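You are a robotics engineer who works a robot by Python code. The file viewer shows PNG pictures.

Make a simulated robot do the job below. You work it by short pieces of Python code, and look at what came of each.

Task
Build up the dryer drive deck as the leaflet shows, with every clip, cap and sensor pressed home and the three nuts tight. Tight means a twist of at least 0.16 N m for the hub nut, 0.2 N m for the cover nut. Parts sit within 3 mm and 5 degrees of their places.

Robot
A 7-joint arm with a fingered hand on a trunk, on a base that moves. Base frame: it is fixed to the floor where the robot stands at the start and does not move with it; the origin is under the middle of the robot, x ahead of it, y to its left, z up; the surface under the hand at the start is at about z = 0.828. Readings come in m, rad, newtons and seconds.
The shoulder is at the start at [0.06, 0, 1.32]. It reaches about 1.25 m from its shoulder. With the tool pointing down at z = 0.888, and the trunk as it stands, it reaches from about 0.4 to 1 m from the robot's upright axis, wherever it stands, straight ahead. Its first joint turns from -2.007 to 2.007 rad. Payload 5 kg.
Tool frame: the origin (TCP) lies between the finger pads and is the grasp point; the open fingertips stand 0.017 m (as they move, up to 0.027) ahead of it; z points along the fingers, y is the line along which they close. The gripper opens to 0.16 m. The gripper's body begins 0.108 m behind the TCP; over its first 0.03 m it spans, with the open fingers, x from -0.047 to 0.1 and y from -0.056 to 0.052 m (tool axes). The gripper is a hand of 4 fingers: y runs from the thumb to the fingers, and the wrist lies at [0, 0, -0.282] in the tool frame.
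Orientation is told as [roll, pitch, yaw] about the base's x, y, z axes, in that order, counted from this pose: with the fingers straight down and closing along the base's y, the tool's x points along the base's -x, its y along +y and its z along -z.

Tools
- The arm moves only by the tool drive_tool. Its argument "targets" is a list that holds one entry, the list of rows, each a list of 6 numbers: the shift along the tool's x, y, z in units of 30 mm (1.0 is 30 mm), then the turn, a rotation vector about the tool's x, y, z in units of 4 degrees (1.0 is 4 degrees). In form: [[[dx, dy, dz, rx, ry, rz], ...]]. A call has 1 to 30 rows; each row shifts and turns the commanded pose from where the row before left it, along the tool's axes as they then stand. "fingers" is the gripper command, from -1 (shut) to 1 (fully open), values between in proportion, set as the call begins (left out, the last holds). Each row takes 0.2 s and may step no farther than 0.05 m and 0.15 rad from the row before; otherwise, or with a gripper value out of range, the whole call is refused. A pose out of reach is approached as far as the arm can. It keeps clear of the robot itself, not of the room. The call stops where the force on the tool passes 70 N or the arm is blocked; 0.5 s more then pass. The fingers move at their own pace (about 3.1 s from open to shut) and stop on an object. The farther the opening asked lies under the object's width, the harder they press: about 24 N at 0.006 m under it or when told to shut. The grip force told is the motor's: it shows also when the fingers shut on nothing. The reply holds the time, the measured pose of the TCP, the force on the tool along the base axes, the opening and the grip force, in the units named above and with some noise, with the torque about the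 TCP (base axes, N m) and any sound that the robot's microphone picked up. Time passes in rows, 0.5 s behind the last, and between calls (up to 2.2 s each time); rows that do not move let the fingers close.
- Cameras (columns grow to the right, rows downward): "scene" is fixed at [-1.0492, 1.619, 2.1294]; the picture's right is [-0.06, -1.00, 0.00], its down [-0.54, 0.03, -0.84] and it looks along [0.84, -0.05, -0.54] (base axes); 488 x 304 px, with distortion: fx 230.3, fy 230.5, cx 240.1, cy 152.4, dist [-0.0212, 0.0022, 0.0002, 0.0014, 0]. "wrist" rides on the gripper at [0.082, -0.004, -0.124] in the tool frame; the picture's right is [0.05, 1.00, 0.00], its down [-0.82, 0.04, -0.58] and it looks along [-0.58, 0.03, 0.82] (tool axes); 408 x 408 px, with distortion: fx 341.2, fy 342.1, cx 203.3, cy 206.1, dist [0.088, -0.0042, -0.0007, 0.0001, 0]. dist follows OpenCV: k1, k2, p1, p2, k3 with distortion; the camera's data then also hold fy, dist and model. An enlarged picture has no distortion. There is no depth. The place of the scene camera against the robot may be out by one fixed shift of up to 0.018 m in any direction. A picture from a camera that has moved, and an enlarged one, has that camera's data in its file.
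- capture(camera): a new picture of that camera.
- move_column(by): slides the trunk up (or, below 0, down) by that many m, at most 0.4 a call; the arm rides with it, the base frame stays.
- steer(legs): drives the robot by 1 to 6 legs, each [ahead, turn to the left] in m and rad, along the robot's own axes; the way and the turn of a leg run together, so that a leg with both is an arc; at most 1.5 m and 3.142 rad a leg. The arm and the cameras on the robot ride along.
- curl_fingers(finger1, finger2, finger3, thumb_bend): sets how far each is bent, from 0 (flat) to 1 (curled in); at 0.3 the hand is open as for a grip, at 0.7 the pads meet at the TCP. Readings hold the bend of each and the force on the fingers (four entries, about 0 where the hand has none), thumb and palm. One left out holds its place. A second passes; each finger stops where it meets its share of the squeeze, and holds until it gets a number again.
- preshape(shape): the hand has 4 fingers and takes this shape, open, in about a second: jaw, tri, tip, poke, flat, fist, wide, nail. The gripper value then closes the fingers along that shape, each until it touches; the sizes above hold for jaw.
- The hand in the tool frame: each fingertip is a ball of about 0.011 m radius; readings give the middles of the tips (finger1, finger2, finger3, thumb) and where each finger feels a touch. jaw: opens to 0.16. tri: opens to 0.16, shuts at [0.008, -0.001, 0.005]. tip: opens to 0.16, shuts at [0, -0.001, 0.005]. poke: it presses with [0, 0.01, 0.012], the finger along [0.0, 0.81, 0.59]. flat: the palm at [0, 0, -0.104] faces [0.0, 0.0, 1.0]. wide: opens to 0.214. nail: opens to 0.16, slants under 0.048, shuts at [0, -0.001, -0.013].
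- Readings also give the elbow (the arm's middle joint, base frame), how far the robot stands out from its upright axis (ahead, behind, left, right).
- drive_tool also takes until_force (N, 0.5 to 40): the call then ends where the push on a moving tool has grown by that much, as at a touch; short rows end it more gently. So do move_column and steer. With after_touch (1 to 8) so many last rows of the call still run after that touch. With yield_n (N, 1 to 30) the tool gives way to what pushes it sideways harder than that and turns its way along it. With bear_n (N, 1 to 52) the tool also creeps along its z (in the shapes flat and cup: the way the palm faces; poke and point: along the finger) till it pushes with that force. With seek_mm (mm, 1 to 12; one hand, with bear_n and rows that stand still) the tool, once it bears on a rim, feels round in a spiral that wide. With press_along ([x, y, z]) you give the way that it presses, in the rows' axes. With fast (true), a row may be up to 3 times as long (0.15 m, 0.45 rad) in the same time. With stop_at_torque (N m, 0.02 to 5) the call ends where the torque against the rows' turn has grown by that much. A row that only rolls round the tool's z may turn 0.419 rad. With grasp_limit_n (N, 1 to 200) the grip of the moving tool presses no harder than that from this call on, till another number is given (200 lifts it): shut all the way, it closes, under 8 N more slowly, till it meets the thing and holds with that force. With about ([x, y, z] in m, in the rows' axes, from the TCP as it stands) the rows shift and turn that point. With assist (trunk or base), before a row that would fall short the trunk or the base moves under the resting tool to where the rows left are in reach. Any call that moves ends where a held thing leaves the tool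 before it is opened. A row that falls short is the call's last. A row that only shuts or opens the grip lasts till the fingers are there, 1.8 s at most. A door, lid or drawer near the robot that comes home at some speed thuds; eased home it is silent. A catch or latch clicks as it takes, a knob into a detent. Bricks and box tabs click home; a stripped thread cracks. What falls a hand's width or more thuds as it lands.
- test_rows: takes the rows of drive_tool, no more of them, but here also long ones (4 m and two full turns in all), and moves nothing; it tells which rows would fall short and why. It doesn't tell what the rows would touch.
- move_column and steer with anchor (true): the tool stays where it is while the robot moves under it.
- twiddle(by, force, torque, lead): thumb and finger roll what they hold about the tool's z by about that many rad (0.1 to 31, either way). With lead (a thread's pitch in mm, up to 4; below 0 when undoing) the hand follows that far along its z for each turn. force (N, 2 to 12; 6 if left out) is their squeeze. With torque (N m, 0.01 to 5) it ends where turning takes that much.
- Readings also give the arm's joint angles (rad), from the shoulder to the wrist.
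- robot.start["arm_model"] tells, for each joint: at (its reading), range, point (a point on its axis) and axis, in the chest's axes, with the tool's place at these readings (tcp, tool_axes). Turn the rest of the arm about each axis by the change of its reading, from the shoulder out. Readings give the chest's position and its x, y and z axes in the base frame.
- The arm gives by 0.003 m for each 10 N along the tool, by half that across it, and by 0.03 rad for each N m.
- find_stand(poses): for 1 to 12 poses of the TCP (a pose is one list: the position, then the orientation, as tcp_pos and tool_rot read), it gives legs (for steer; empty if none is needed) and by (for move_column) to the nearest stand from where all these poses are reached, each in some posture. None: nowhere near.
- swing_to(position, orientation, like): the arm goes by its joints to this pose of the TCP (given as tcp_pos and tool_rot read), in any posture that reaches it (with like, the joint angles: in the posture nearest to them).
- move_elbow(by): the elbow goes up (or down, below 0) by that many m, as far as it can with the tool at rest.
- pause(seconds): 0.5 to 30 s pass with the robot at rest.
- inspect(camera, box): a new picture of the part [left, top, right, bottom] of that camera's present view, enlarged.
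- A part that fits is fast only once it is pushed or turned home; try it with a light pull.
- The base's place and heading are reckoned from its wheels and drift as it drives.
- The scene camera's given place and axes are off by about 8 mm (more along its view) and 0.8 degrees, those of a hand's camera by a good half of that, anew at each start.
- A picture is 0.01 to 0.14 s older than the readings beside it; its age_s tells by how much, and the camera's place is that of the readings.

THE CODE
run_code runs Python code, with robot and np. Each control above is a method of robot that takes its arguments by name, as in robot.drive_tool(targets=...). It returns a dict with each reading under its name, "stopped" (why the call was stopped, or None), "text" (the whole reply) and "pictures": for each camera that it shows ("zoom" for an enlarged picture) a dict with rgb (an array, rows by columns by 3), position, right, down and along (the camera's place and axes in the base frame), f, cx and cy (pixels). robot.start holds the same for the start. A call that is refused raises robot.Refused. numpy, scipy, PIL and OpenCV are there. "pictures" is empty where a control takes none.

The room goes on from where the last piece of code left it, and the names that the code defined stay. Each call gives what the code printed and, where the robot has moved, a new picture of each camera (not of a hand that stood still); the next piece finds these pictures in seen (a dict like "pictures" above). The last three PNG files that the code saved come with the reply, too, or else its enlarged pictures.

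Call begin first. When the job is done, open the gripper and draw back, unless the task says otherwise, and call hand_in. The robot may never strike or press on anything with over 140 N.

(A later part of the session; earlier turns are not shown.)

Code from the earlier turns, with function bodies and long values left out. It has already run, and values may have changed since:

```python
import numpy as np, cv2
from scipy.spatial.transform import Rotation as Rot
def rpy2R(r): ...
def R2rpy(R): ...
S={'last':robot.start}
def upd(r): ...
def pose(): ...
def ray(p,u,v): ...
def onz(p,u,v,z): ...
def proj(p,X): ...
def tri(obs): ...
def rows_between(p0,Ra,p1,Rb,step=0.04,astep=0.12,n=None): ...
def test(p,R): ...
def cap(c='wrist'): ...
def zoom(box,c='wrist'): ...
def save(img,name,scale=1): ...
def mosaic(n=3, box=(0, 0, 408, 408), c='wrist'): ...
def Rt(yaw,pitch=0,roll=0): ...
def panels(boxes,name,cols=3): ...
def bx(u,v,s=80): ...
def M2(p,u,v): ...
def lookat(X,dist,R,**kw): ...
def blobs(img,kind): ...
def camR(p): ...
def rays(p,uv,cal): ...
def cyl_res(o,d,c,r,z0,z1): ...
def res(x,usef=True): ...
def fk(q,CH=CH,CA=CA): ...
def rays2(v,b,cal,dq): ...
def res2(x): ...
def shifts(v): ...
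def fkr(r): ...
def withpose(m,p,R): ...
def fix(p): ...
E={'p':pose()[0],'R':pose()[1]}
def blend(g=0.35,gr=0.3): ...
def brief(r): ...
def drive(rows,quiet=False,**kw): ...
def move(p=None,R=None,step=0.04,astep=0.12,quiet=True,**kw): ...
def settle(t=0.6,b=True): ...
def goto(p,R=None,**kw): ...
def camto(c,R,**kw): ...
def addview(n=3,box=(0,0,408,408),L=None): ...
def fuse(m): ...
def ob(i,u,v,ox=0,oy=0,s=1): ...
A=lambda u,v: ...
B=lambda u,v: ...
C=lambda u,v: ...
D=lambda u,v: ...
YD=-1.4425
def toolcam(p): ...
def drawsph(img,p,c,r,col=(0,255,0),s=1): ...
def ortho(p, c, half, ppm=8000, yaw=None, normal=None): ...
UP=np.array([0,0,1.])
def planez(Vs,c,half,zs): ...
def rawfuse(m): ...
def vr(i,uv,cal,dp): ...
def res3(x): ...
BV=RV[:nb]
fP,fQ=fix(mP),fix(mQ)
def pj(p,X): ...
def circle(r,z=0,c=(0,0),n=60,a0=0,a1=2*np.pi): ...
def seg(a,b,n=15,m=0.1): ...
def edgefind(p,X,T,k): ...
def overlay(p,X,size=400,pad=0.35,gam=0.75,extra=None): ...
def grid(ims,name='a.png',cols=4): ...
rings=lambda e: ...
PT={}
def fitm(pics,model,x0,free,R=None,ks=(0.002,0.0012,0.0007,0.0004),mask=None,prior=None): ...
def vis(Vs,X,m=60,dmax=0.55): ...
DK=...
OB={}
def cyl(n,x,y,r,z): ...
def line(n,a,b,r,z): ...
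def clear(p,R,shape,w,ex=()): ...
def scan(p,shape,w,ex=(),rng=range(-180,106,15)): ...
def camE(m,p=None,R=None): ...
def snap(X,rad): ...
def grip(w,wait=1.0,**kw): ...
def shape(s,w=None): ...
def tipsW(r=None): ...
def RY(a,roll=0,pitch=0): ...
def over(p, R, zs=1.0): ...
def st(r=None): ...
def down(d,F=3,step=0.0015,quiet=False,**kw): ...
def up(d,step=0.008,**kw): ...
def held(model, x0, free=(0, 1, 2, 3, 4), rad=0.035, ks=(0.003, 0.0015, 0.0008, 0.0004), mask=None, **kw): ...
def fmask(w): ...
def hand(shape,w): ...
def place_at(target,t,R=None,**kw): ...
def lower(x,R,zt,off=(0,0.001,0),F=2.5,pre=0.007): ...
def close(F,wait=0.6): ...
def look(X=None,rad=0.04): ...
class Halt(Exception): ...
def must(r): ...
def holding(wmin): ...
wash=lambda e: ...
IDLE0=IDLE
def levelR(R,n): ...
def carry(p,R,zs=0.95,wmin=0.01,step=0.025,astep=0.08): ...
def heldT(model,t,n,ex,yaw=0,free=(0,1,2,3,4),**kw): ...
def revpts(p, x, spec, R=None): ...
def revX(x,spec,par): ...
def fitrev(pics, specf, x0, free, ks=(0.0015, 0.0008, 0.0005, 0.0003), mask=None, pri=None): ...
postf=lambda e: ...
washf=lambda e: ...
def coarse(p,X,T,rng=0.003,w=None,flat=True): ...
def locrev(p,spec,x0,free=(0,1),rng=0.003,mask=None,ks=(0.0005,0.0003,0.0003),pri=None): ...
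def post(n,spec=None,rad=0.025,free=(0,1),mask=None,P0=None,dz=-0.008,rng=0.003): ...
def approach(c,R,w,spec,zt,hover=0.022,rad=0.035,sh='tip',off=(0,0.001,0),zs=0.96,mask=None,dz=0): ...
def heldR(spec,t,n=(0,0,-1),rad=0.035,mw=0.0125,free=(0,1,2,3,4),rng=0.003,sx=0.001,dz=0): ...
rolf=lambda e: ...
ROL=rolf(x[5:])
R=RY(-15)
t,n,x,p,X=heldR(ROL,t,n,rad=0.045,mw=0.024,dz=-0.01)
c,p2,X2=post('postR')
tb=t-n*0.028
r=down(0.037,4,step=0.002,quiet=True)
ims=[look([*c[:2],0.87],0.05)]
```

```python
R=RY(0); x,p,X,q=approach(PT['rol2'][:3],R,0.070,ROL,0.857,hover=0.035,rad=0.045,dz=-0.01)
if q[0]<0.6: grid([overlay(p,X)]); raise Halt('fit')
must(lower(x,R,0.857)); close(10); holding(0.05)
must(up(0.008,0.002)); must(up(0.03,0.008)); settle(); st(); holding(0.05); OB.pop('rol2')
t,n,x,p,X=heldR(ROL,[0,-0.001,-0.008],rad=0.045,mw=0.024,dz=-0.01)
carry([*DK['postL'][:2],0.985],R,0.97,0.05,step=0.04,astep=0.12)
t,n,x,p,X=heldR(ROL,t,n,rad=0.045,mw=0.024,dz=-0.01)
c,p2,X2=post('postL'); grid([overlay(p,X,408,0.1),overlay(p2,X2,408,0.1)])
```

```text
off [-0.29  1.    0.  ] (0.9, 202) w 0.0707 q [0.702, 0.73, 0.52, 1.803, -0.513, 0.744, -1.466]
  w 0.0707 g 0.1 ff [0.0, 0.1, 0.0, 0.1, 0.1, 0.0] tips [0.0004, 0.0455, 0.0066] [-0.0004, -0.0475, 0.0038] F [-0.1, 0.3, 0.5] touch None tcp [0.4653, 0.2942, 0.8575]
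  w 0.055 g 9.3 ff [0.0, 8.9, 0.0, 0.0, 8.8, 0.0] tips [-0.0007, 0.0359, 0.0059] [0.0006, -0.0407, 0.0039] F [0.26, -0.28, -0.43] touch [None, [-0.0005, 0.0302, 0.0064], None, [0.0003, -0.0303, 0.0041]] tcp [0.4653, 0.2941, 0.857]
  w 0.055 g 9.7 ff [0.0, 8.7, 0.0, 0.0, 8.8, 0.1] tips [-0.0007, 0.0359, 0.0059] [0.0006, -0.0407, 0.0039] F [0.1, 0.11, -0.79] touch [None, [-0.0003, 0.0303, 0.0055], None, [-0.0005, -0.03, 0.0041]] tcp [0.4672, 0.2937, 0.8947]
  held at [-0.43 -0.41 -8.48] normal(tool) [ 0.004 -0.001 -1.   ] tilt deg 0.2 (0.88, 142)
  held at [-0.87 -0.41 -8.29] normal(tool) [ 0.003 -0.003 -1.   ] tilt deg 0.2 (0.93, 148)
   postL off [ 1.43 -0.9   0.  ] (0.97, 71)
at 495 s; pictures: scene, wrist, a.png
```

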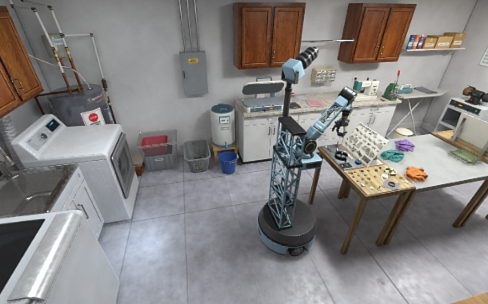

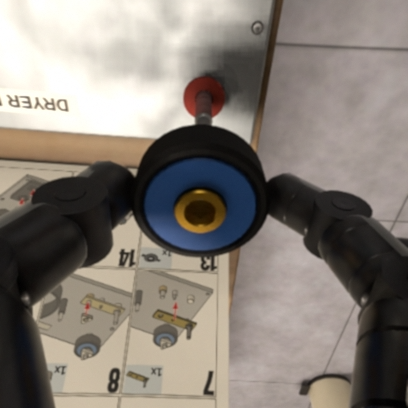

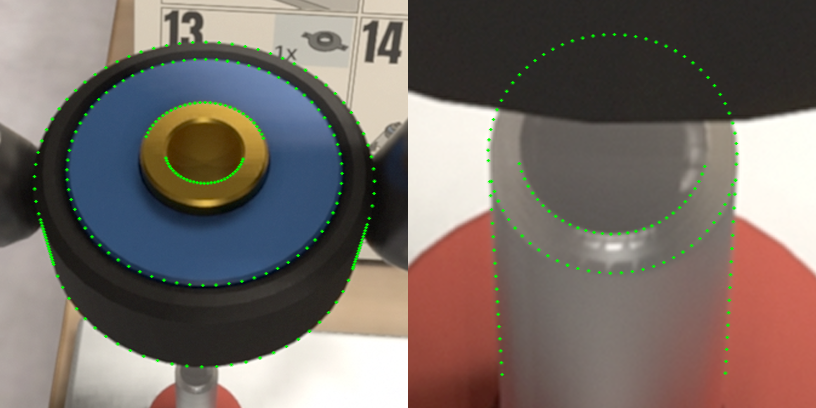

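```python
def place_at(target,t,R=None,**kw):
    R=E['R'] if R is None else R
    r=move(np.array(target)-R@t,R,**kw)
    return r if r['stopped'] else settle(0.5,False)
tb=t-n*0.028
must(place_at(c+[0,0,0.003],tb,levelR(R,n),step=0.02))
r=down(0.016,4,step=0.001); st(); print('bottom rel. post top',(E['p']+E['R']@tb-c)*1000)
must(r)
r=down(0.037,4,step=0.002,quiet=True); st(); zb=(E['p']+E['R']@tb)[2]; print('bottom z',zb)
if zb>0.849: raise Halt('high')
grip(0.074,1.0); must(up(0.06,0.015)); settle(); cyl('DpostL',*DK['postL'][:2],.0305,.871)
grid([look([*c[:2],0.87],0.05)])
stf=lambda e:washf(e)
x,Xs,q=fitrev(BV,washf,[*PT['st1'][:3],0,0,0.014,0.0065,0.003,0.0005],[2,5,6,7]); print(x.round(4),q)
x,Xs,q=fitrev(BV,washf,[*PT['red1'][:3],0,0,0.016,0.0065,0.004,0.0005],[2,5,6,7]); print(x.round(4),q)
```

```text
t 500.5 pos [1.0036, 0.4056, 0.8985] rot [-0.006, 0.001, -1.441] F [-1.2, 1.5, -0.1] T [-0.01, -0.01, -0.02] w 0.0551 g 9.8  
   > touch: [-, [-0.0006, 0.0299, 0.0059], -, [-0.0014, -0.0298, 0.0045]]
  w 0.0551 g 9.8 ff [0.0, 8.6, 0.1, 0.1, 9.5, 0.0] tips [0.0, 0.0365, 0.0053] [0.0003, -0.0402, 0.0043] F [-1.2, 1.5, -0.1] touch [None, [-0.0006, 0.0299, 0.0059], None, [-0.0014, -0.0298, 0.0045]] tcp [1.0036, 0.4056, 0.8985]
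bottom rel. post top [-2.22044605e-13 -5.55111512e-14 -1.30000000e+01]
t 504.9 pos [1.0018, 0.406, 0.8651] rot [-0.005, 0.0, -1.44] F [-1.4, 1.1, 0.8] T [-0.02, -0.02, -0.01] w 0.0549 g 9.4 STOP stopped in row 19: the force on the tool changed by as much as was asked; the commanded pose now lies on the row's line, as far along as the tool got
   > touch: [-, [-0.0012, 0.0308, 0.0062], -, [-0.0008, -0.0294, 0.0038]]
   > stopped in row 19: the force on the tool changed by as much as was asked; the commanded pose now lies on the row's line, as far along as the tool got
  w 0.0549 g 9.4 ff [0.0, 9.1, 0.0, 0.1, 10.1, 0.0] tips [0.0, 0.0365, 0.0053] [0.0003, -0.0402, 0.0043] F [-1.4, 1.1, 0.8] touch [None, [-0.0012, 0.0308, 0.0062], None, [-0.0008, -0.0294, 0.0038]] tcp [1.0018, 0.406, 0.8651]
bottom z 0.8453871017907039
[4.380e-01 4.309e-01 8.407e-01 0.000e+00 0.000e+00 1.340e-02 7.000e-03
 4.700e-03 5.000e-04] (0.55, 1079)
[5.469e-01 4.450e-01 8.409e-01 0.000e+00 0.000e+00 1.600e-02 6.500e-03
 3.800e-03 5.000e-04] (0.62, 1145)
at 510 s; pictures: scene, wrist, a.png
```

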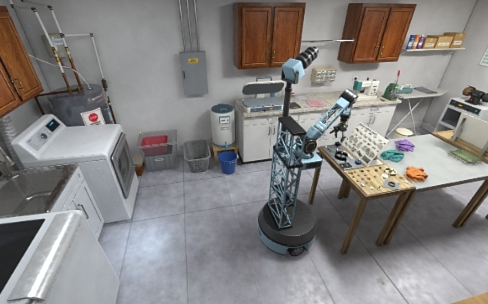

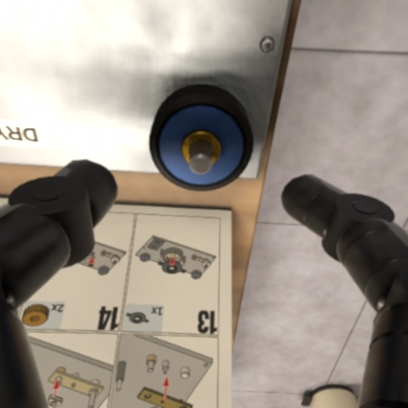

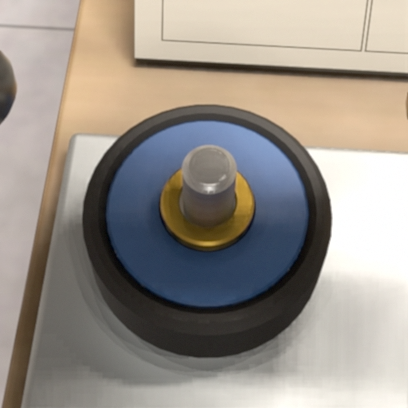

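```python
IDLE=[(.116,-.008),(.109,-.003)]
for n_ in('st1','st2'): print(n_); scan([*PT[n_][:2],.8365],'nail',.036,(n_,'peg_'+n_),range(-180,106,10))
print('postR');scan([*DK['postR'][:2],.876],'nail',.04,('DpostR',),range(-30,20,5))
```

```text
st1
-180:-5.1 arm/f1 | -170:-8.5 clip2/f3 | -160:-8.5 clip2/f3 | -150:-4.5 arm/f3 | -140:-5.5 arm/f3 | -130:-4.0 arm/f3 | -120:2.3 nut1/f2 | -110:-0.0 nut1/f2 | -100:-0.9 peg_rol2/f1 | -90:0.3 nut1/f2 | -80:-3.8 clipT/f1 | -70:-7.4 clipT/f1 | -60:-7.6 stat/f1 | -50:-12.0 stat/f1 | -40:-7.6 clipT/f3 | -30:-6.1 stat/f3 | -20:-12.0 stat/f3 | -10:-10.0 peg_red1/f1 | 0:-1.6 st2/thumb | 10:-11.5 bush/f1 | 20:-11.4 peg_red1/f3 | 30:0.3 bush/f3 | 40:-11.5 bush/f3 | 50:-2.7 peg0/f3 | 60:0.8 nut1/thumb | 70:-1.4 nut1/thumb | 80:-1.9 nut1/thumb | 90:-1.2 nut1/thumb | 100:1.5 nut1/thumb
st2
-180:-1.6 st1/thumb | -170:-12.0 arm/f1 | -160:-4.1 arm/f1 | -150:1.6 arm/f3 | -140:-12.0 arm/f3 | -130:-7.7 arm/f3 | -120:5.7 arm/f2 | -110:0.9 cover/f3 | -100:-2.7 fuse/thumb | -90:-10.8 fuse/thumb | -80:-12.3 fuse/thumb | -70:-12.3 fuse/thumb | -60:-11.2 fuse/thumb | -50:-12.0 clipT/f1 | -40:-7.9 blk2/f1 | -30:-11.9 clipT/f3 | -20:-12.0 clipT/f3 | -10:-9.0 peg_red2/f1 | 0:-0.2 st1/f2 | 10:-12.0 peg1/f1 | 20:-10.2 peg_red2/f3 | 30:3.7 bush/f3 | 40:-12.0 peg1/f3 | 50:-9.8 peg1/f3 | 60:4.6 arm/thumb | 70:4.1 arm/thumb | 80:-0.8 fuse/f2 | 90:-9.1 fuse/f2 | 100:-11.2 fuse/f2
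postR
-30:-2.1 leaflet/f3 | -25:6.3 leaflet/f3 | -20:15.0 leaflet/f3 | -15:21.1 housing/f1 | -10:12.3 housing/f1 | -5:4.5 housing/f1 | 0:-1.7 housing/f1 | 5:-4.8 housing/f1 | 10:-5.0 housing/f1 | 15:-5.0 housing/f1
at 510 s; pictures: none, as the robot has not moved
```

```python
STW=[('solid',[(0.0134,0),(0.014,-0.0006),(0.014,-0.0024),(0.0134,-0.003)]),('ring',[(0.0134,0)]),('ring',[(0.007,0)])]
R=RY(101,roll=1.0); x,p,X,q=approach(PT['st1'][:3],R,0.036,STW,0.8365,hover=0.03,rad=0.025,sh='nail')
grid([overlay(p,X,600,0.2)])
```

```text
off [-1.02 -0.46  0.  ] (0.87, 142) w 0.0365 q [1.166, 0.805, 0.948, 2.142, -1.019, 0.773, -2.847]
at 520 s; pictures: scene, wrist, a.png
```

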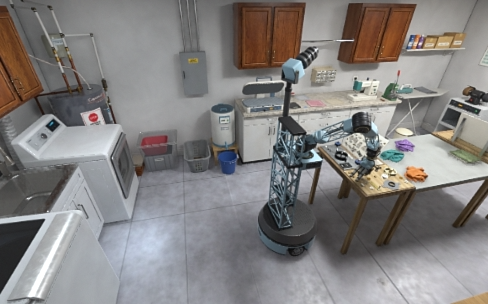

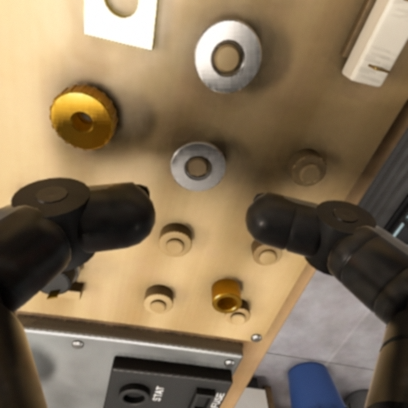

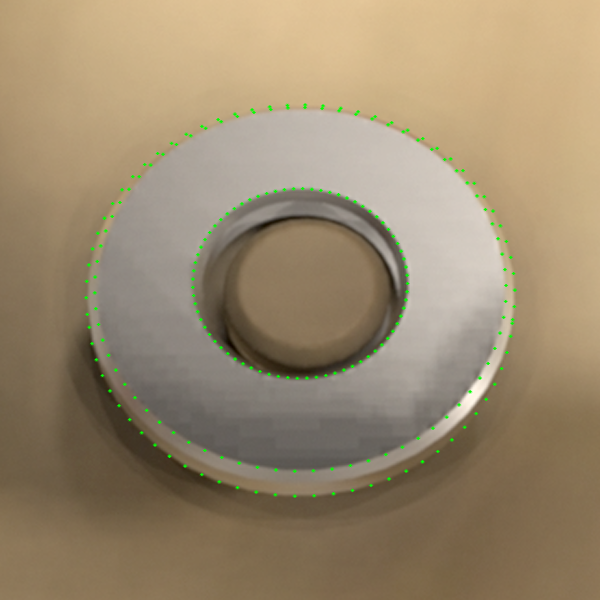

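```python
must(lower(x,R,0.8362)); ims=[look(x[:3],0.03)]
close(3,1.5); holding(0.012); ims.append(look(x[:3],0.03))
r=up(0.006,0.0015); settle(0.5,False); st(); ims.append(look(E['p'],0.03)); grid(ims)
```

```text
w 0.0365 g 0.1 ff [0.0, 0.0, 0.1, 0.0, 0.1, 0.0] tips [0.0002, 0.0287, -0.0113] [-0.0001, -0.0314, -0.0136] F [0.5, 0.1, 0.3] touch None tcp [0.4373, 0.4311, 0.8374]
  w 0.0176 g 2.7 ff [0.0, 3.8, 0.0, 0.0, 2.0, 0.0] tips [-0.0005, 0.0188, -0.012] [-0.0001, -0.0238, -0.0139] F [-0.45, 1.56, 0.02] touch [None, [-0.0007, 0.0127, -0.0004], None, [-0.0003, -0.0148, -0.0021]] tcp [0.4372, 0.4314, 0.8375]
  w 0.0176 g 3.0 ff [0.0, 3.4, 0.0, 0.0, 3.4, 0.1] tips [-0.0005, 0.0188, -0.012] [-0.0001, -0.0238, -0.0139] F [-0.37, 0.35, -0.38] touch [None, [-0.0015, 0.0118, -0.0017], None, [0.0002, -0.0151, -0.0023]] tcp [0.4368, 0.4295, 0.843]
at 530 s; pictures: scene, wrist, a.png
```

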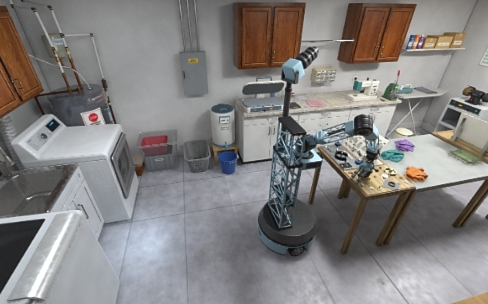

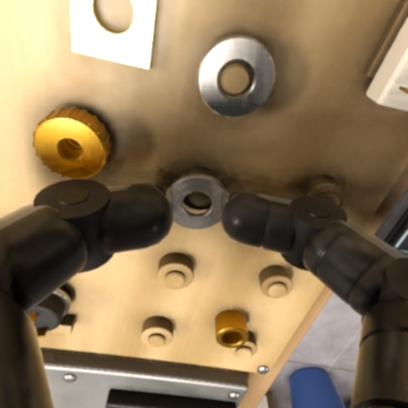

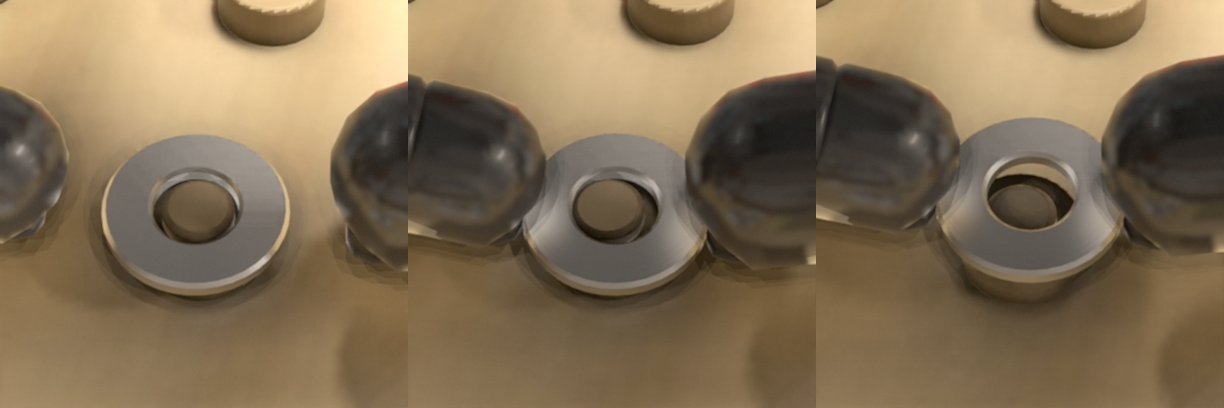

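```python
must(up(0.03,0.006)); settle(); OB.pop('st1')
t,n,x,p,X=heldR(STW,[0,-0.002,-0.003],rad=0.025,mw=0.009)
R=RY(-15); carry([*DK['postR'][:2],0.93],R,0.94,0.012)
t,n,x,p,X=heldR(STW,t,n,rad=0.025,mw=0.009)
POST2=[('solidtop',[(0.0046,0),(0.006,-0.0014),(0.006,-0.012)]),('near',[(0.0046,0)]),('near',[(0.006,-0.0014)])]
c,p2,X2=post('postR',POST2,dz=-0.004); grid([overlay(p,X,408,0.1),overlay(p2,X2,408,0.3)])
```

```text
held at [-2.05 -1.94 -0.5 ] normal(tool) [ 0.035  0.042 -0.998] tilt deg 3.2 (0.75, 69)
  held at [-0.48 -1.76 -2.78] normal(tool) [-0.    0.03 -1.  ] tilt deg 1.7 (0.94, 101)
   postR off [-1.05  1.49  0.  ] (0.93, 101)
at 542 s; pictures: scene, wrist, a.png
```

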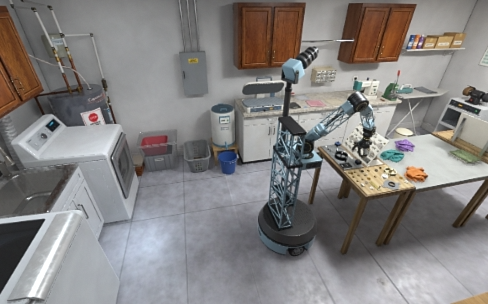

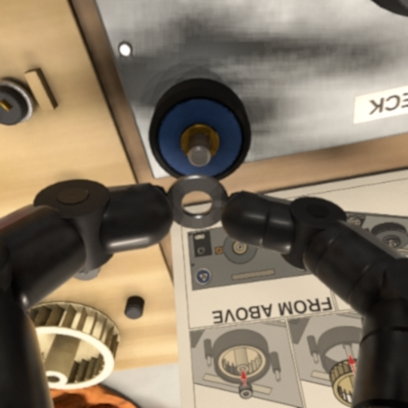

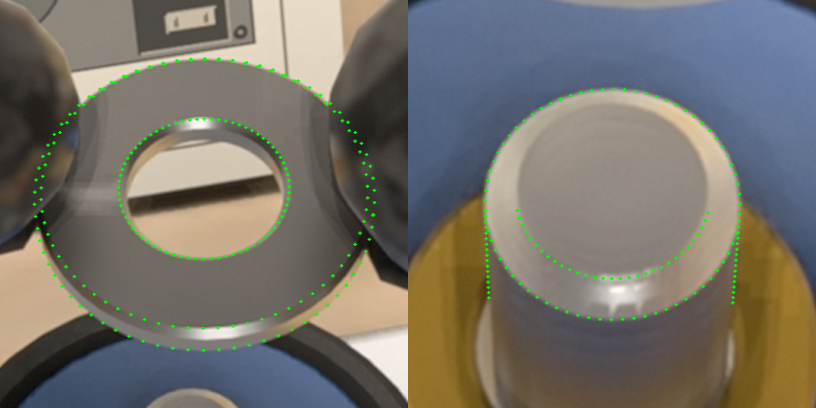

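```python
must(place_at(c+[0,0,0.006],t,step=0.01))
r=down(0.022,2.5,step=0.001); st(); zt=(E['p']+E['R']@t)[2]; print('washer top z',zt)
ims=[look(rad=0.03)]
if zt<0.882:
    grip(0.040,1.0); must(up(0.05,0.012)); settle(); ims.append(look([*c[:2],0.88],0.035))
grid(ims)
```

```text
t 548.4 pos [0.6573, 0.3612, 0.8736] rot [0.001, -0.001, -1.702] F [-0.4, -0.9, 1.2] T [-0.03, -0.02, 0.03] w 0.0176 g 3.2 STOP stopped in row 22: the force on the tool changed by as much as was asked; the commanded pose now lies on the row's line, as far along as the tool got
   > touch: [-, [-0.0006, 0.0117, -0.0019], -, [-0.0009, -0.0152, -0.0014]]
   > stopped in row 22: the force on the tool changed by as much as was asked; the commanded pose now lies on the row's line, as far along as the tool got
  w 0.0176 g 3.2 ff [0.0, 3.7, 0.0, 0.1, 3.5, 0.0] tips [-0.0004, 0.0184, -0.011] [-0.0001, -0.0238, -0.0139] F [-0.4, -0.9, 1.2] touch [None, [-0.0006, 0.0117, -0.0019], None, [-0.0009, -0.0152, -0.0014]] tcp [0.6573, 0.3612, 0.8736]
washer top z 0.8763797223462352
at 553 s; pictures: scene, wrist, a.png
```

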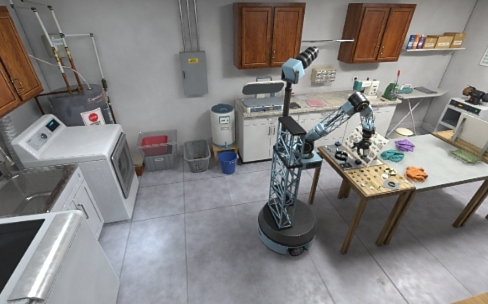

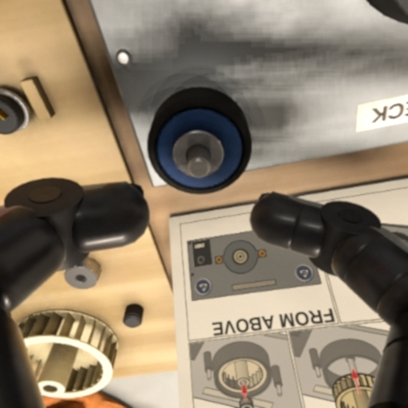

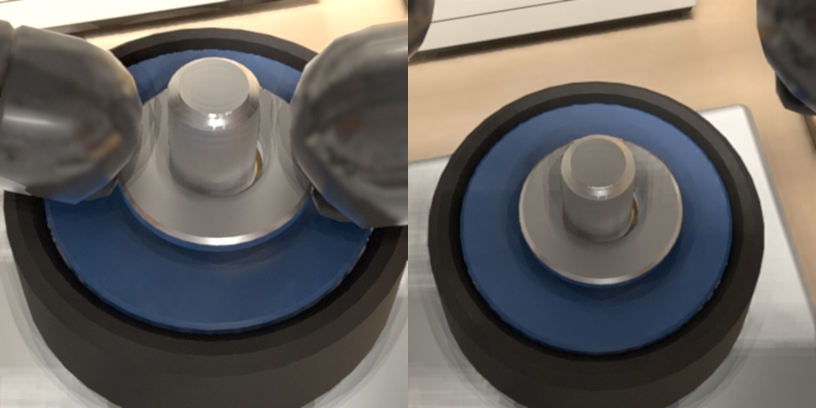

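```python
cyl('DpostR',*DK['postR'][:2],.014,.877)
R=RY(63,roll=1.0); x,p,X,q=approach(PT['st2'][:3],R,0.036,STW,0.8365,hover=0.03,rad=0.025,sh='nail',off=(0,0.0017,0))
if q[0]<0.6: grid([overlay(p,X)]); raise Halt('fit')
must(lower(x,R,0.8362,off=(0,0.0017,0))); close(3,1.5); holding(0.012)
must(up(0.006,0.0015)); must(up(0.03,0.006)); settle(); st(); holding(0.012); OB.pop('st2')
R=RY(0); carry([*DK['postL'][:2],0.93],R,0.94,0.012,step=0.035)
t,n,x,p,X=heldR(STW,[-0.0004,-0.0018,-0.003],rad=0.025,mw=0.009)
c,p2,X2=post('postL',POST2,dz=-0.004); grid([overlay(p,X,408,0.1),overlay(p2,X2,408,0.3)])
```

```text
off [-0.54 -0.14  0.  ] (0.88, 137) w 0.0356 q [1.189, 0.785, 0.871, 2.082, -0.923, 0.745, -2.365]
  w 0.0356 g 0.0 ff [0.1, 0.0, 0.1, 0.0, 0.0, 0.0] tips [0.0003, 0.029, -0.0111] [0.0007, -0.0303, -0.0131] F [-0.4, -0.9, 0.0] touch None tcp [0.3859, 0.4247, 0.8365]
  w 0.0183 g 2.8 ff [0.0, 2.7, 0.0, 0.0, 2.0, 0.0] tips [-0.0004, 0.0173, -0.0114] [0.0001, -0.0247, -0.0137] F [0.32, 0.63, -0.02] touch [None, [-0.0016, 0.0111, -0.0027], None, [0.0007, -0.0176, -0.0017]] tcp [0.3859, 0.4247, 0.8363]
  w 0.0187 g 2.9 ff [0.0, 2.5, 0.0, 0.0, 2.4, 0.0] tips [0.0004, 0.018, -0.0118] [0.0001, -0.0247, -0.0137] F [0.11, 0.2, 0.33] touch [None, [-0.0018, 0.011, -0.0018], None, [-0.0007, -0.0175, -0.0014]] tcp [0.3854, 0.4257, 0.8728]
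  held at [-0.77 -2.88 -4.24] normal(tool) [-0.012  0.008 -1.   ] tilt deg 0.8 (0.95, 96)
   postL off [1.06 0.3  0.  ] (0.91, 98)
at 580 s; pictures: scene, wrist, a.png
```

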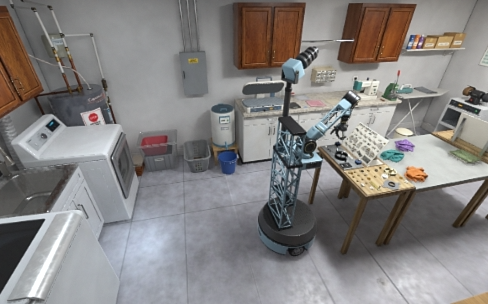

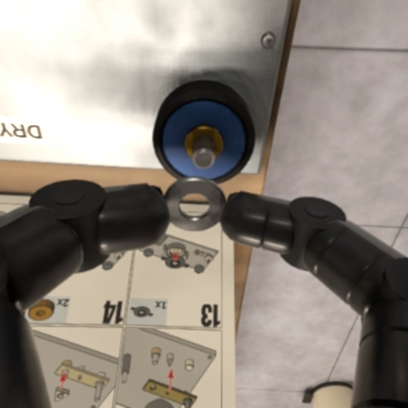

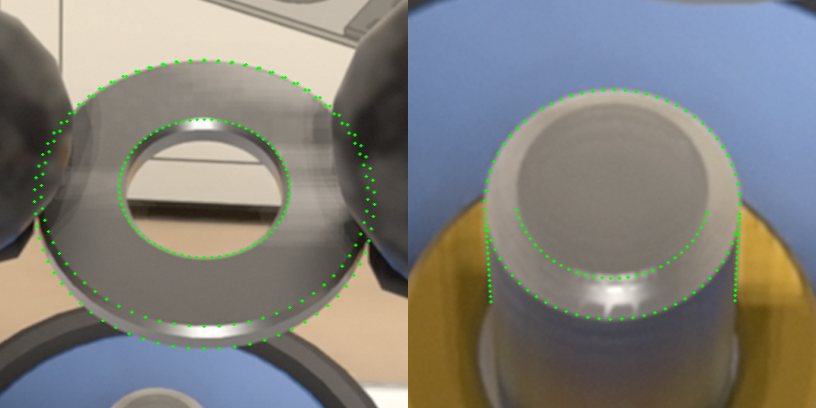

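```python
must(place_at(c+[0,0,0.006],t,step=0.01))
r=down(0.022,2.5,step=0.001,quiet=True); st(); zt=(E['p']+E['R']@t)[2]; print('washer top z',zt)
if zt>0.882: raise Halt('high')
grip(0.040,1.0); must(up(0.05,0.012)); settle(); ims=[look([*c[:2],0.88],0.035)]; cyl('DpostL',*DK['postL'][:2],.014,.877)
over([0.33,0.44,0.90],RY(0),0.96); pc2a=snap([0.3195,0.4175,0.836],0.028)
goto([0.33,0.41,0.92],RY(0,pitch=28)); pc2b=snap([0.3195,0.4175,0.836],0.028)
ims+= [ortho(pc2a,[0.3195,0.4175,0.836],0.0255),ortho(pc2b,[0.3195,0.4175,0.836],0.0255)]
grid([cv2.resize(i,(408,408)) for i in ims])
```

```text
t 587.0 pos [1.0066, 0.4056, 0.8732] rot [0.0, -0.002, -1.445] F [-0.9, 0.2, 3.0] T [0.0, 0.01, -0.01] w 0.0187 g 2.6 STOP stopped in row 22: the force on the tool changed by as much as was asked; the commanded pose now lies on the row's line, as far along as the tool got
   > touch: [-, [-0.0021, 0.0107, -0.0036], -, [-0.0001, -0.0172, -0.0016]]
   > stopped in row 22: the force on the tool changed by as much as was asked; the commanded pose now lies on the row's line, as far along as the tool got
  w 0.0187 g 2.6 ff [0.0, 2.4, 0.1, 0.1, 2.7, 0.0] tips [0.0004, 0.018, -0.0118] [0.0001, -0.0247, -0.0137] F [-0.9, 0.2, 3.0] touch [None, [-0.0021, 0.0107, -0.0036], None, [-0.0001, -0.0172, -0.0016]] tcp [1.0066, 0.4056, 0.8732]
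washer top z 0.8774352099014099
at 603 s; pictures: scene, wrist, a.png
```

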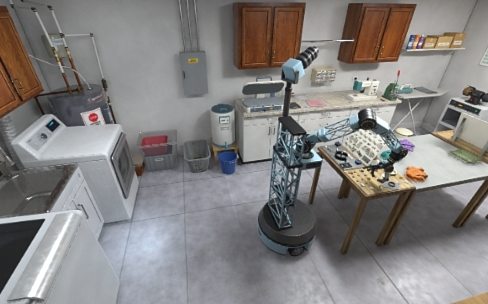

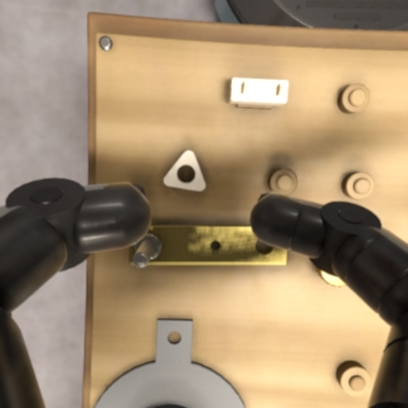

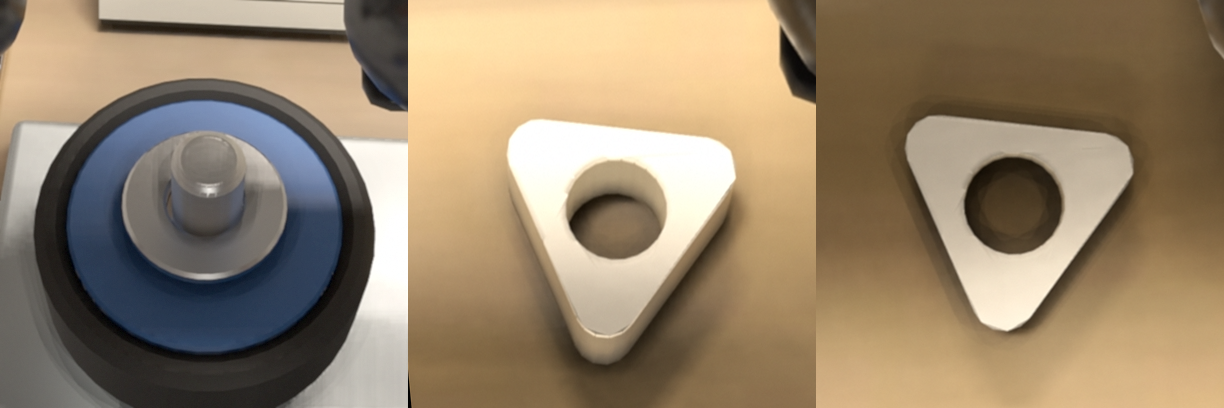

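```python
def clipm(e,z=0):
    a,rh,rv=e[:3];out=[circle(rh,z,n=48)]
    for k in range(3):
        th=2*np.pi*k/3;d=np.array([np.cos(th),np.sin(th),0]);s_=np.array([-d[1],d[0],0])
        out.append(seg(-a*d-0.0105*s_+[0,0,z],-a*d+0.0105*s_+[0,0,z],24,0.03))
        rr=2*a-rv; out.append(circle(rr,z,(rv-rr)*d[:2],8,th-0.8,th+1.03))
    return out
x,X,q=fitm([pc2b],clipm,[0.3195,0.4175,0.836,0,0,YD+np.radians(175.4),0.0095,0.0061,0.016],[0,1,5,6,7,8],ks=(0.0015,0.0008,0.0004,0.0003)); print(x.round(4),np.degrees(x[5]-YD),q)
CLP=list(x[6:]); ims=[overlay(pc2b,X)]
x2,X,q=fitm([pc2a,pc2b]+vis(BV,x[:3]),clipm,x,[0,1,2,5],ks=(0.001,0.0006,0.0004,0.0003)); print(x2.round(4),np.degrees(x2[5]-YD),q); ims.append(overlay(pc2a,X)); PT['clip2']=x2
Vs=vis(BV,[0.497,0.362,0.84]); 
cT=tri([(fP,*M2(fP,664,948)),(fQ,*M2(fQ,752,642))])[0]; print(cT)
best=None
for tl in(0.3,0.45):
  for yw in(-30,-20,-10):
    xT,X,q=fitm(Vs,clipm,[0.4975,0.361,0.8415,-0.06,tl,YD+np.radians(yw),*CLP],[0,1,2,3,4,5],ks=(0.003,0.002,0.001,0.0006,0.0004))
    if best is None or q[0]>best[2][0]: best=(xT,X,q)
xT,X,q=best; print(xT.round(4),np.degrees(xT[5]-YD),q); PT['clipT']=xT; ims+=[overlay(BV[4],X),overlay(BV[7],X)]
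grid(ims)
IDLE=IDLE0
scan([*x2[:2],.830],'nail',.036,('clip2',),[-155,-95,-35,25,85])
print('postR');scan([*DK['postR'][:2],.879],'nail',.036,('DpostR',),[-150,-30,30,90])
print('postL');scan([*DK['postL'][:2],.879],'nail',.036,('DpostL',),[-150,-30,30,90])
```

```text
[0.3202 0.4176 0.836  0.     0.     1.5904 0.01   0.0062 0.0159] 173.77114465513318 (0.97, 118)
[0.3202 0.4176 0.8358 0.     0.     1.5911 0.01   0.0062 0.0159] 173.8099556070866 (0.5, 674)
[0.4955863  0.36166855 0.84175334]
[ 0.4975  0.3616  0.8404  0.3883  0.4847 -1.7364  0.01    0.0062  0.0159] -16.837198785934245 (0.61, 697)
-155:7.3 fuse/thumb | -95:-1.2 arm/f2 | -35:-9.4 nut1/f1 | 25:-2.6 fuse/f1 | 85:-3.0 arm/thumb
postR
-150:23.8 leaflet/f1 | -30:-0.7 leaflet/f3 | 30:-5.5 DstudR/f1 | 90:18.0 block/f3
postL
-150:-0.1 leaflet/f1 | -30:34.3 leaflet/f3 | 30:57.8 leaflet/thumb | 90:24.3 Dpin/f1
at 603 s; pictures: a.png
```

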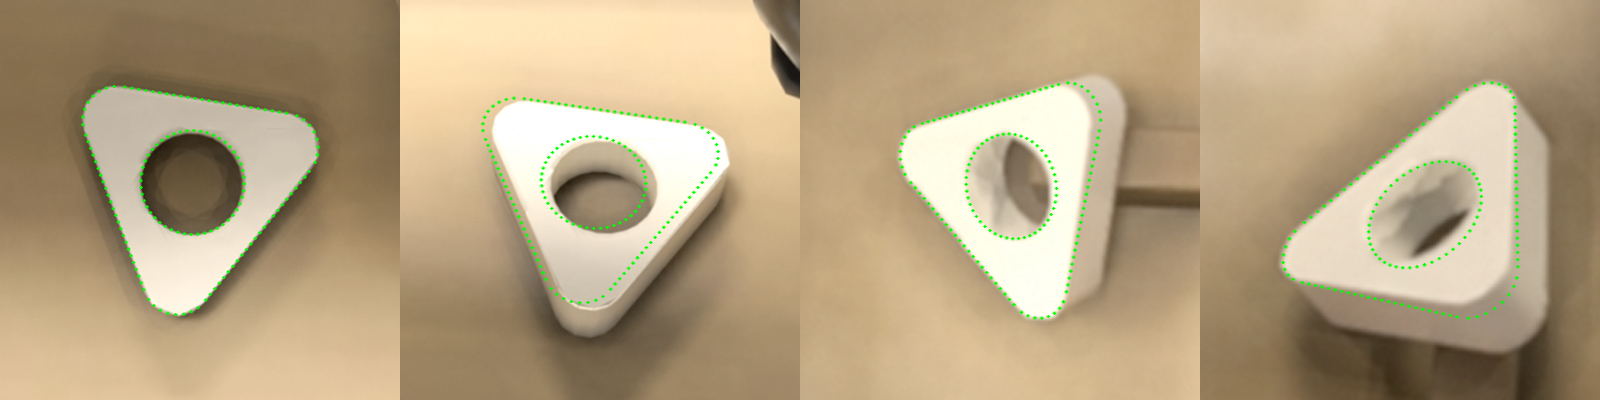

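```python
def worldm(model,x):
    cs=model(x[6:]);P=np.vstack([c[0] for c in cs]);T=np.vstack([c[1] for c in cs]);M=Rot.from_rotvec([x[3],x[4],0]).as_matrix()@Rot.from_rotvec([0,0,x[5]]).as_matrix()
    return P@M.T+x[:3],T@M.T
def locm(p,model,x0,free=(0,1,5),rng=0.003,mask=None,ks=(0.0008,0.0005,0.0003,0.0003),prior=None):
    x=np.array(x0,float);X,T=worldm(model,x);x[:3]+=coarse(p,X,T,rng,mask(p,X) if mask else None)
    return fitm([p],model,x,free,ks=ks,mask=mask,prior=prior)
def hover(P,R,w,sh,zs=0.96):
    if E['p'][2]<zs-0.005: must(move([*E['p'][:2],zs],step=0.03))
    if S['last']['shape']!=sh: shape(sh)
    grip(w,0.5); must(over(P,R,zs))
x0=PT['clip2']; R=RY(-156.2,roll=1.0); OFF=(0,0.005,0)
P=x0[:3]+R@OFF; hover([P[0],P[1],0.862],R,0.036,'nail')
p=snap(x0[:3],0.028); x,X,q=locm(p,clipm,x0); print((x-x0)[:6].round(4),q,S['last']['joint angles']); ims=[overlay(p,X,408)]
if q[0]<0.6: grid(ims); raise Halt('fit')
r=lower(x,R,0.827,off=OFF,F=2.5,pre=0.008); ims.append(look(x[:3],0.03)); grid(ims)
```

```text
[-0.0002  0.0006  0.      0.      0.      0.0037] (0.8, 101) [0.588, 0.62, -0.016, 2.004, -0.003, 0.508, 0.578]
  w 0.0366 g 0.0 ff [0.1, 0.0, 0.0, 0.0, 0.1, 0.0] tips [0.0, 0.0287, -0.0118] [-0.0007, -0.0308, -0.0137] F [-0.4, -0.4, 0.3] touch None tcp [0.314, 0.4144, 0.8289]
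at 618 s; pictures: scene, wrist, a.png
```

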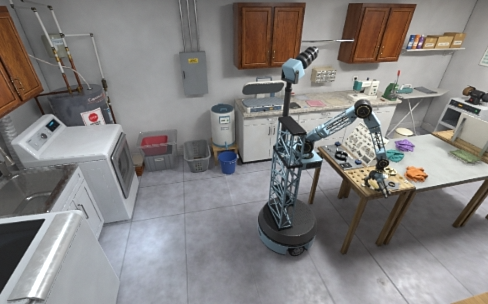

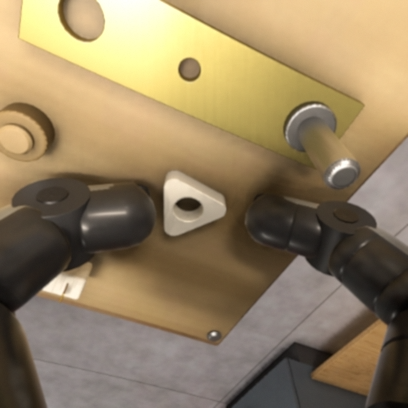

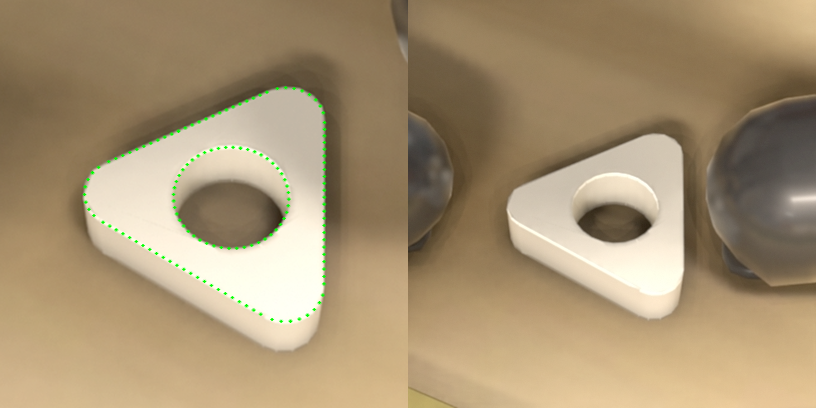

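```python
r=down(0.004,2,step=0.0005); st(); print(E['p'])
close(5,1.0); holding(0.012); ims=[look(x[:3],0.03)]
r=up(0.008,0.002); settle(0.5,False); st(); ims.append(look(E['p'],0.03)); grid(ims)
```

```text
t 620.1 pos [0.315, 0.4153, 0.8267] rot [0.017, -0.001, 2.112] F [0.2, 0.6, 2.0] T [0.0, -0.05, 0.02] w 0.0364 g 0.0 STOP stopped in row 6: the force on the tool changed by as much as was asked; the commanded pose now lies on the row's line, as far along as the tool got
   > touch: [-, -, -, [-0.001, -0.0308, -0.0011]]
   > stopped in row 6: the force on the tool changed by as much as was asked; the commanded pose now lies on the row's line, as far along as the tool got
  w 0.0364 g 0.0 ff [0.0, 0.0, 0.0, 0.1, 1.6, 0.0] tips [0.0, 0.0287, -0.0118] [0.0, -0.0304, -0.0137] F [0.2, 0.6, 2.0] touch [None, None, None, [-0.001, -0.0308, -0.0011]] tcp [0.315, 0.4153, 0.8267]
[0.315  0.4153 0.8267]
  w 0.0192 g 5.1 ff [0.0, 4.1, 0.0, 0.1, 4.4, 0.0] tips [0.0005, 0.0193, -0.0123] [0.0003, -0.0241, -0.014] F [0.03, 0.09, 1.61] touch [None, [-0.0004, 0.0111, -0.0087], None, [0.0007, -0.0153, -0.0088]] tcp [0.315, 0.4153, 0.8268]
  w 0.0186 g 4.8 ff [0.1, 3.5, 0.1, 0.0, 3.5, 0.0] tips [0.0, 0.0176, -0.0122] [0.0003, -0.0241, -0.014] F [-0.37, -0.13, -0.1] touch [None, [0.0004, 0.0114, -0.0085], None, [0.0005, -0.0148, -0.007]] tcp [0.3147, 0.4151, 0.8341]
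at 625 s; pictures: scene, wrist, a.png
```

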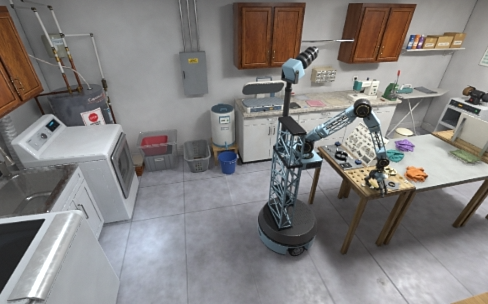

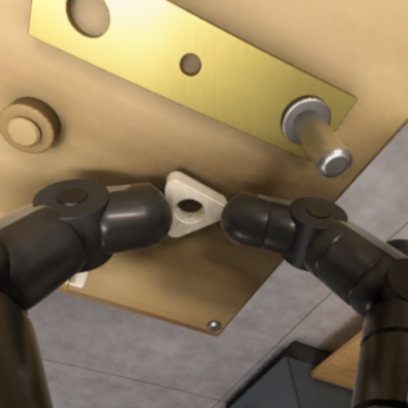

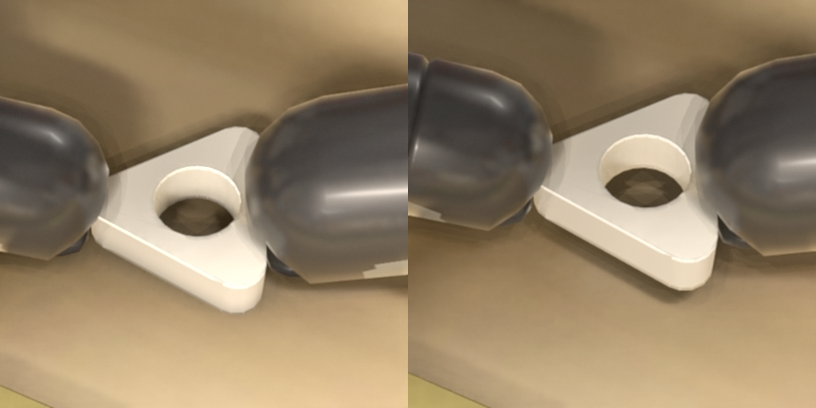

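```python
def heldM(model,t,Rp,ex,rad=0.028,mask=None,free=(0,1,2,3,4,5),rng=0.003,sx=0.001):
    # t, Rp: part's position and rotation in the tool frame
    c=E['p']+E['R']@np.array(t);M=E['R']@Rp;a=M[:,2];ax=np.cross(UP,a);s_=np.linalg.norm(ax);rv=ax/max(s_,1e-9)*np.arctan2(s_,a[2])
    Mz=Rot.from_rotvec(rv).as_matrix().T@M;yw=np.arctan2(Mz[1,0],Mz[0,0])
    p=snap(c,rad);x,X,q=locm(p,model,[*c,rv[0],rv[1],yw,*ex],free,rng,mask,ks=(0.001,0.0006,0.0004,0.0003),prior={2:0.002})
    M=Rot.from_rotvec([x[3],x[4],0]).as_matrix()@Rot.from_rotvec([0,0,x[5]]).as_matrix()
    t=E['R'].T@(x[:3]-E['p']);Rp=E['R'].T@M
    print('  held at',(t*1000).round(2),'normal',Rp[:,2].round(3),'tilt',np.degrees(np.arccos(-Rp[2,2])).round(1),'x-axis angle from tool y',np.degrees(np.arctan2(Rp[0,0],Rp[1,0])).round(1),q)
    return t,Rp,x,p,X
def ymask(a,b):
    def m(p,X):
        T=(X-E['p'])@E['R']; return ((T[:,1]>a)&(T[:,1]<b)).astype(float)
    return m
RpA=np.array([[0,1,0],[1,0,0],[0,0,-1.]])   # apex toward finger
must(up(0.05,0.008)); settle(); st(); holding(0.012); OB.pop('clip2')
t,Rp,x,p,X=heldM(clipm,[0,-0.0048,-0.008],RpA,CLP,mask=ymask(-0.012,0.010)); ims=[overlay(p,X,408,0.2)]
carry([0.55,0.48,0.95],RY(-60),0.95,0.012,step=0.035,astep=0.12)
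carry([*DK['postL'][:2],0.93],RY(30),0.95,0.012,step=0.035,astep=0.12); st()
t,Rp,x,p,X=heldM(clipm,t,Rp,CLP,mask=ymask(-0.012,0.010)); ims+=[overlay(p,X,408,0.2)]
c,p2,X2=post('postL',POST2,dz=-0.004); grid(ims+[overlay(p2,X2,408,0.3)])
```

```text
w 0.0186 g 5.2 ff [0.0, 3.5, 0.0, 0.0, 3.4, 0.0] tips [0.0, 0.0176, -0.0122] [0.0003, -0.0241, -0.014] F [0.0, 0.21, -0.25] touch [None, [-0.0005, 0.01, -0.0077], None, [0.0001, -0.0147, -0.0082]] tcp [0.3155, 0.415, 0.8848]
  held at [  1.41  -4.94 -10.4 ] normal [ 0.006  0.054 -0.999] tilt 3.1 x-axis angle from tool y -1.0 (0.94, 72)
t 637.5 pos [0.9063, 0.4217, 0.9506] rot [0.002, 0.001, -1.253] F [0.2, -0.5, 0.0] T [0.0, -0.03, -0.01] w 0.0104 g 5.0 STOP stopped in row 13: the held thing left the tool; the commanded pose is now the measured one
   > heard: thud
   > stopped in row 13: the held thing left the tool; the commanded pose is now the measured one
Traceback (most recent call last):
  File "code74", line 19, in <module>
    carry([*DK['postL'][:2],0.93],RY(30),0.95,0.012,step=0.035,astep=0.12); st()
    ~~~~~^^^^^^^^^^^^^^^^^^^^^^^^^^^^^^^^^^^^^^^^^^^^^^^^^^^^^^^^^^^^^^^^^
  File "code54", line 7, in carry
    must(move([p[0],p[1],max(zs,p[2])],R,step=step,astep=astep)); holding(wmin)
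    ~~~~^^^^^^^^^^^^^^^^^^^^^^^^^^^^^^^^^^^^^^^^^^^^^^^^^^^^^^^^
  File "code48", line 4, in must
    if r['stopped']: raise Halt(r['stopped'])
                     ^^^^^^^^^^^^^^^^^^^^^^^^
Halt: stopped in row 13: the held thing left the tool; the commanded pose is now the measured one
at 638 s; pictures: scene, wrist, 968_zoom.png
```

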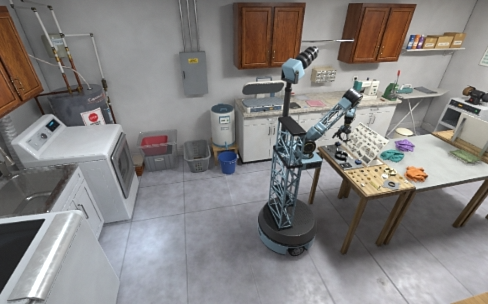

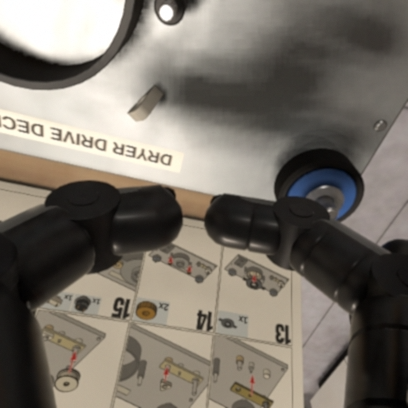

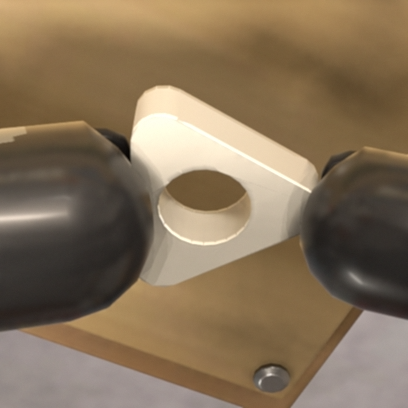

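```python
settle(1.5); grip(0.08,1.0)
w_=camE(cap()); save(w_,'b.png',1.5)
X=onz(w_,147,102,0.836); print(X)
grid([look(X,0.06)])
```

```text
[0.86931039 0.41278493 0.836     ]
at 642 s; pictures: scene, wrist, b.png, a.png
```

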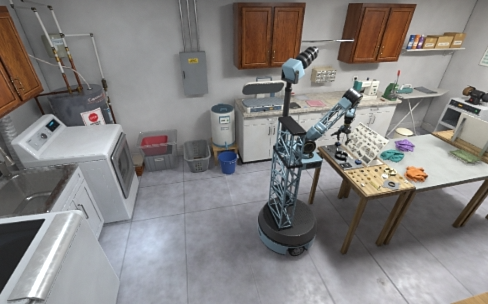

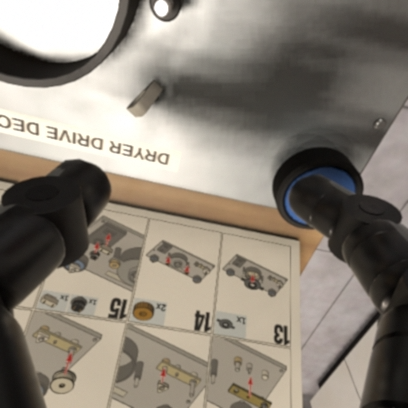

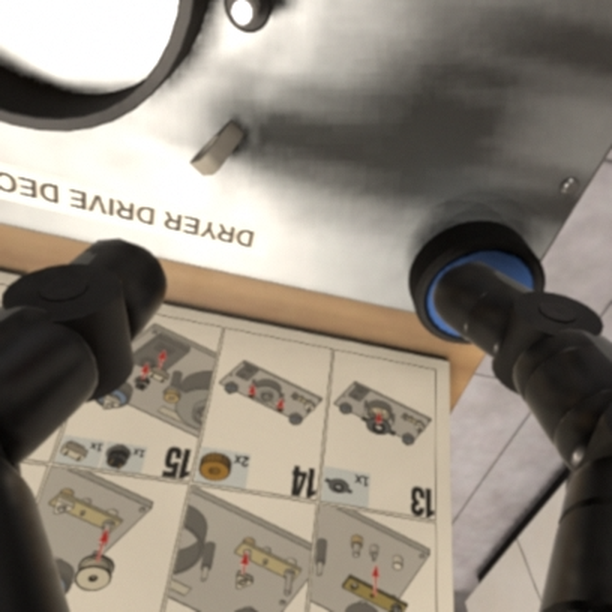

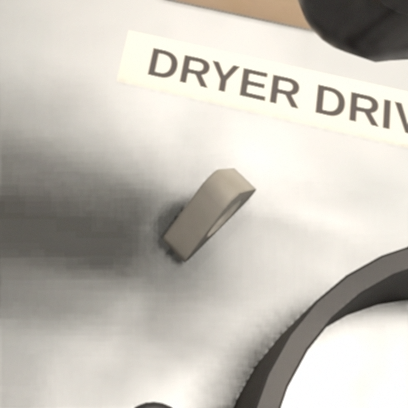

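```python
pa=snap(X+[0,0,0.008],0.035)
goto([0.90,0.47,0.93],RY(-35)); pb=snap(X+[0,0,0.008],0.035)
grid([pa['rgb'][::-1,::-1],pb['rgb'][::-1,::-1]]); Xc=X.copy()
```

```text
at 645 s; pictures: scene, wrist, a.png
```

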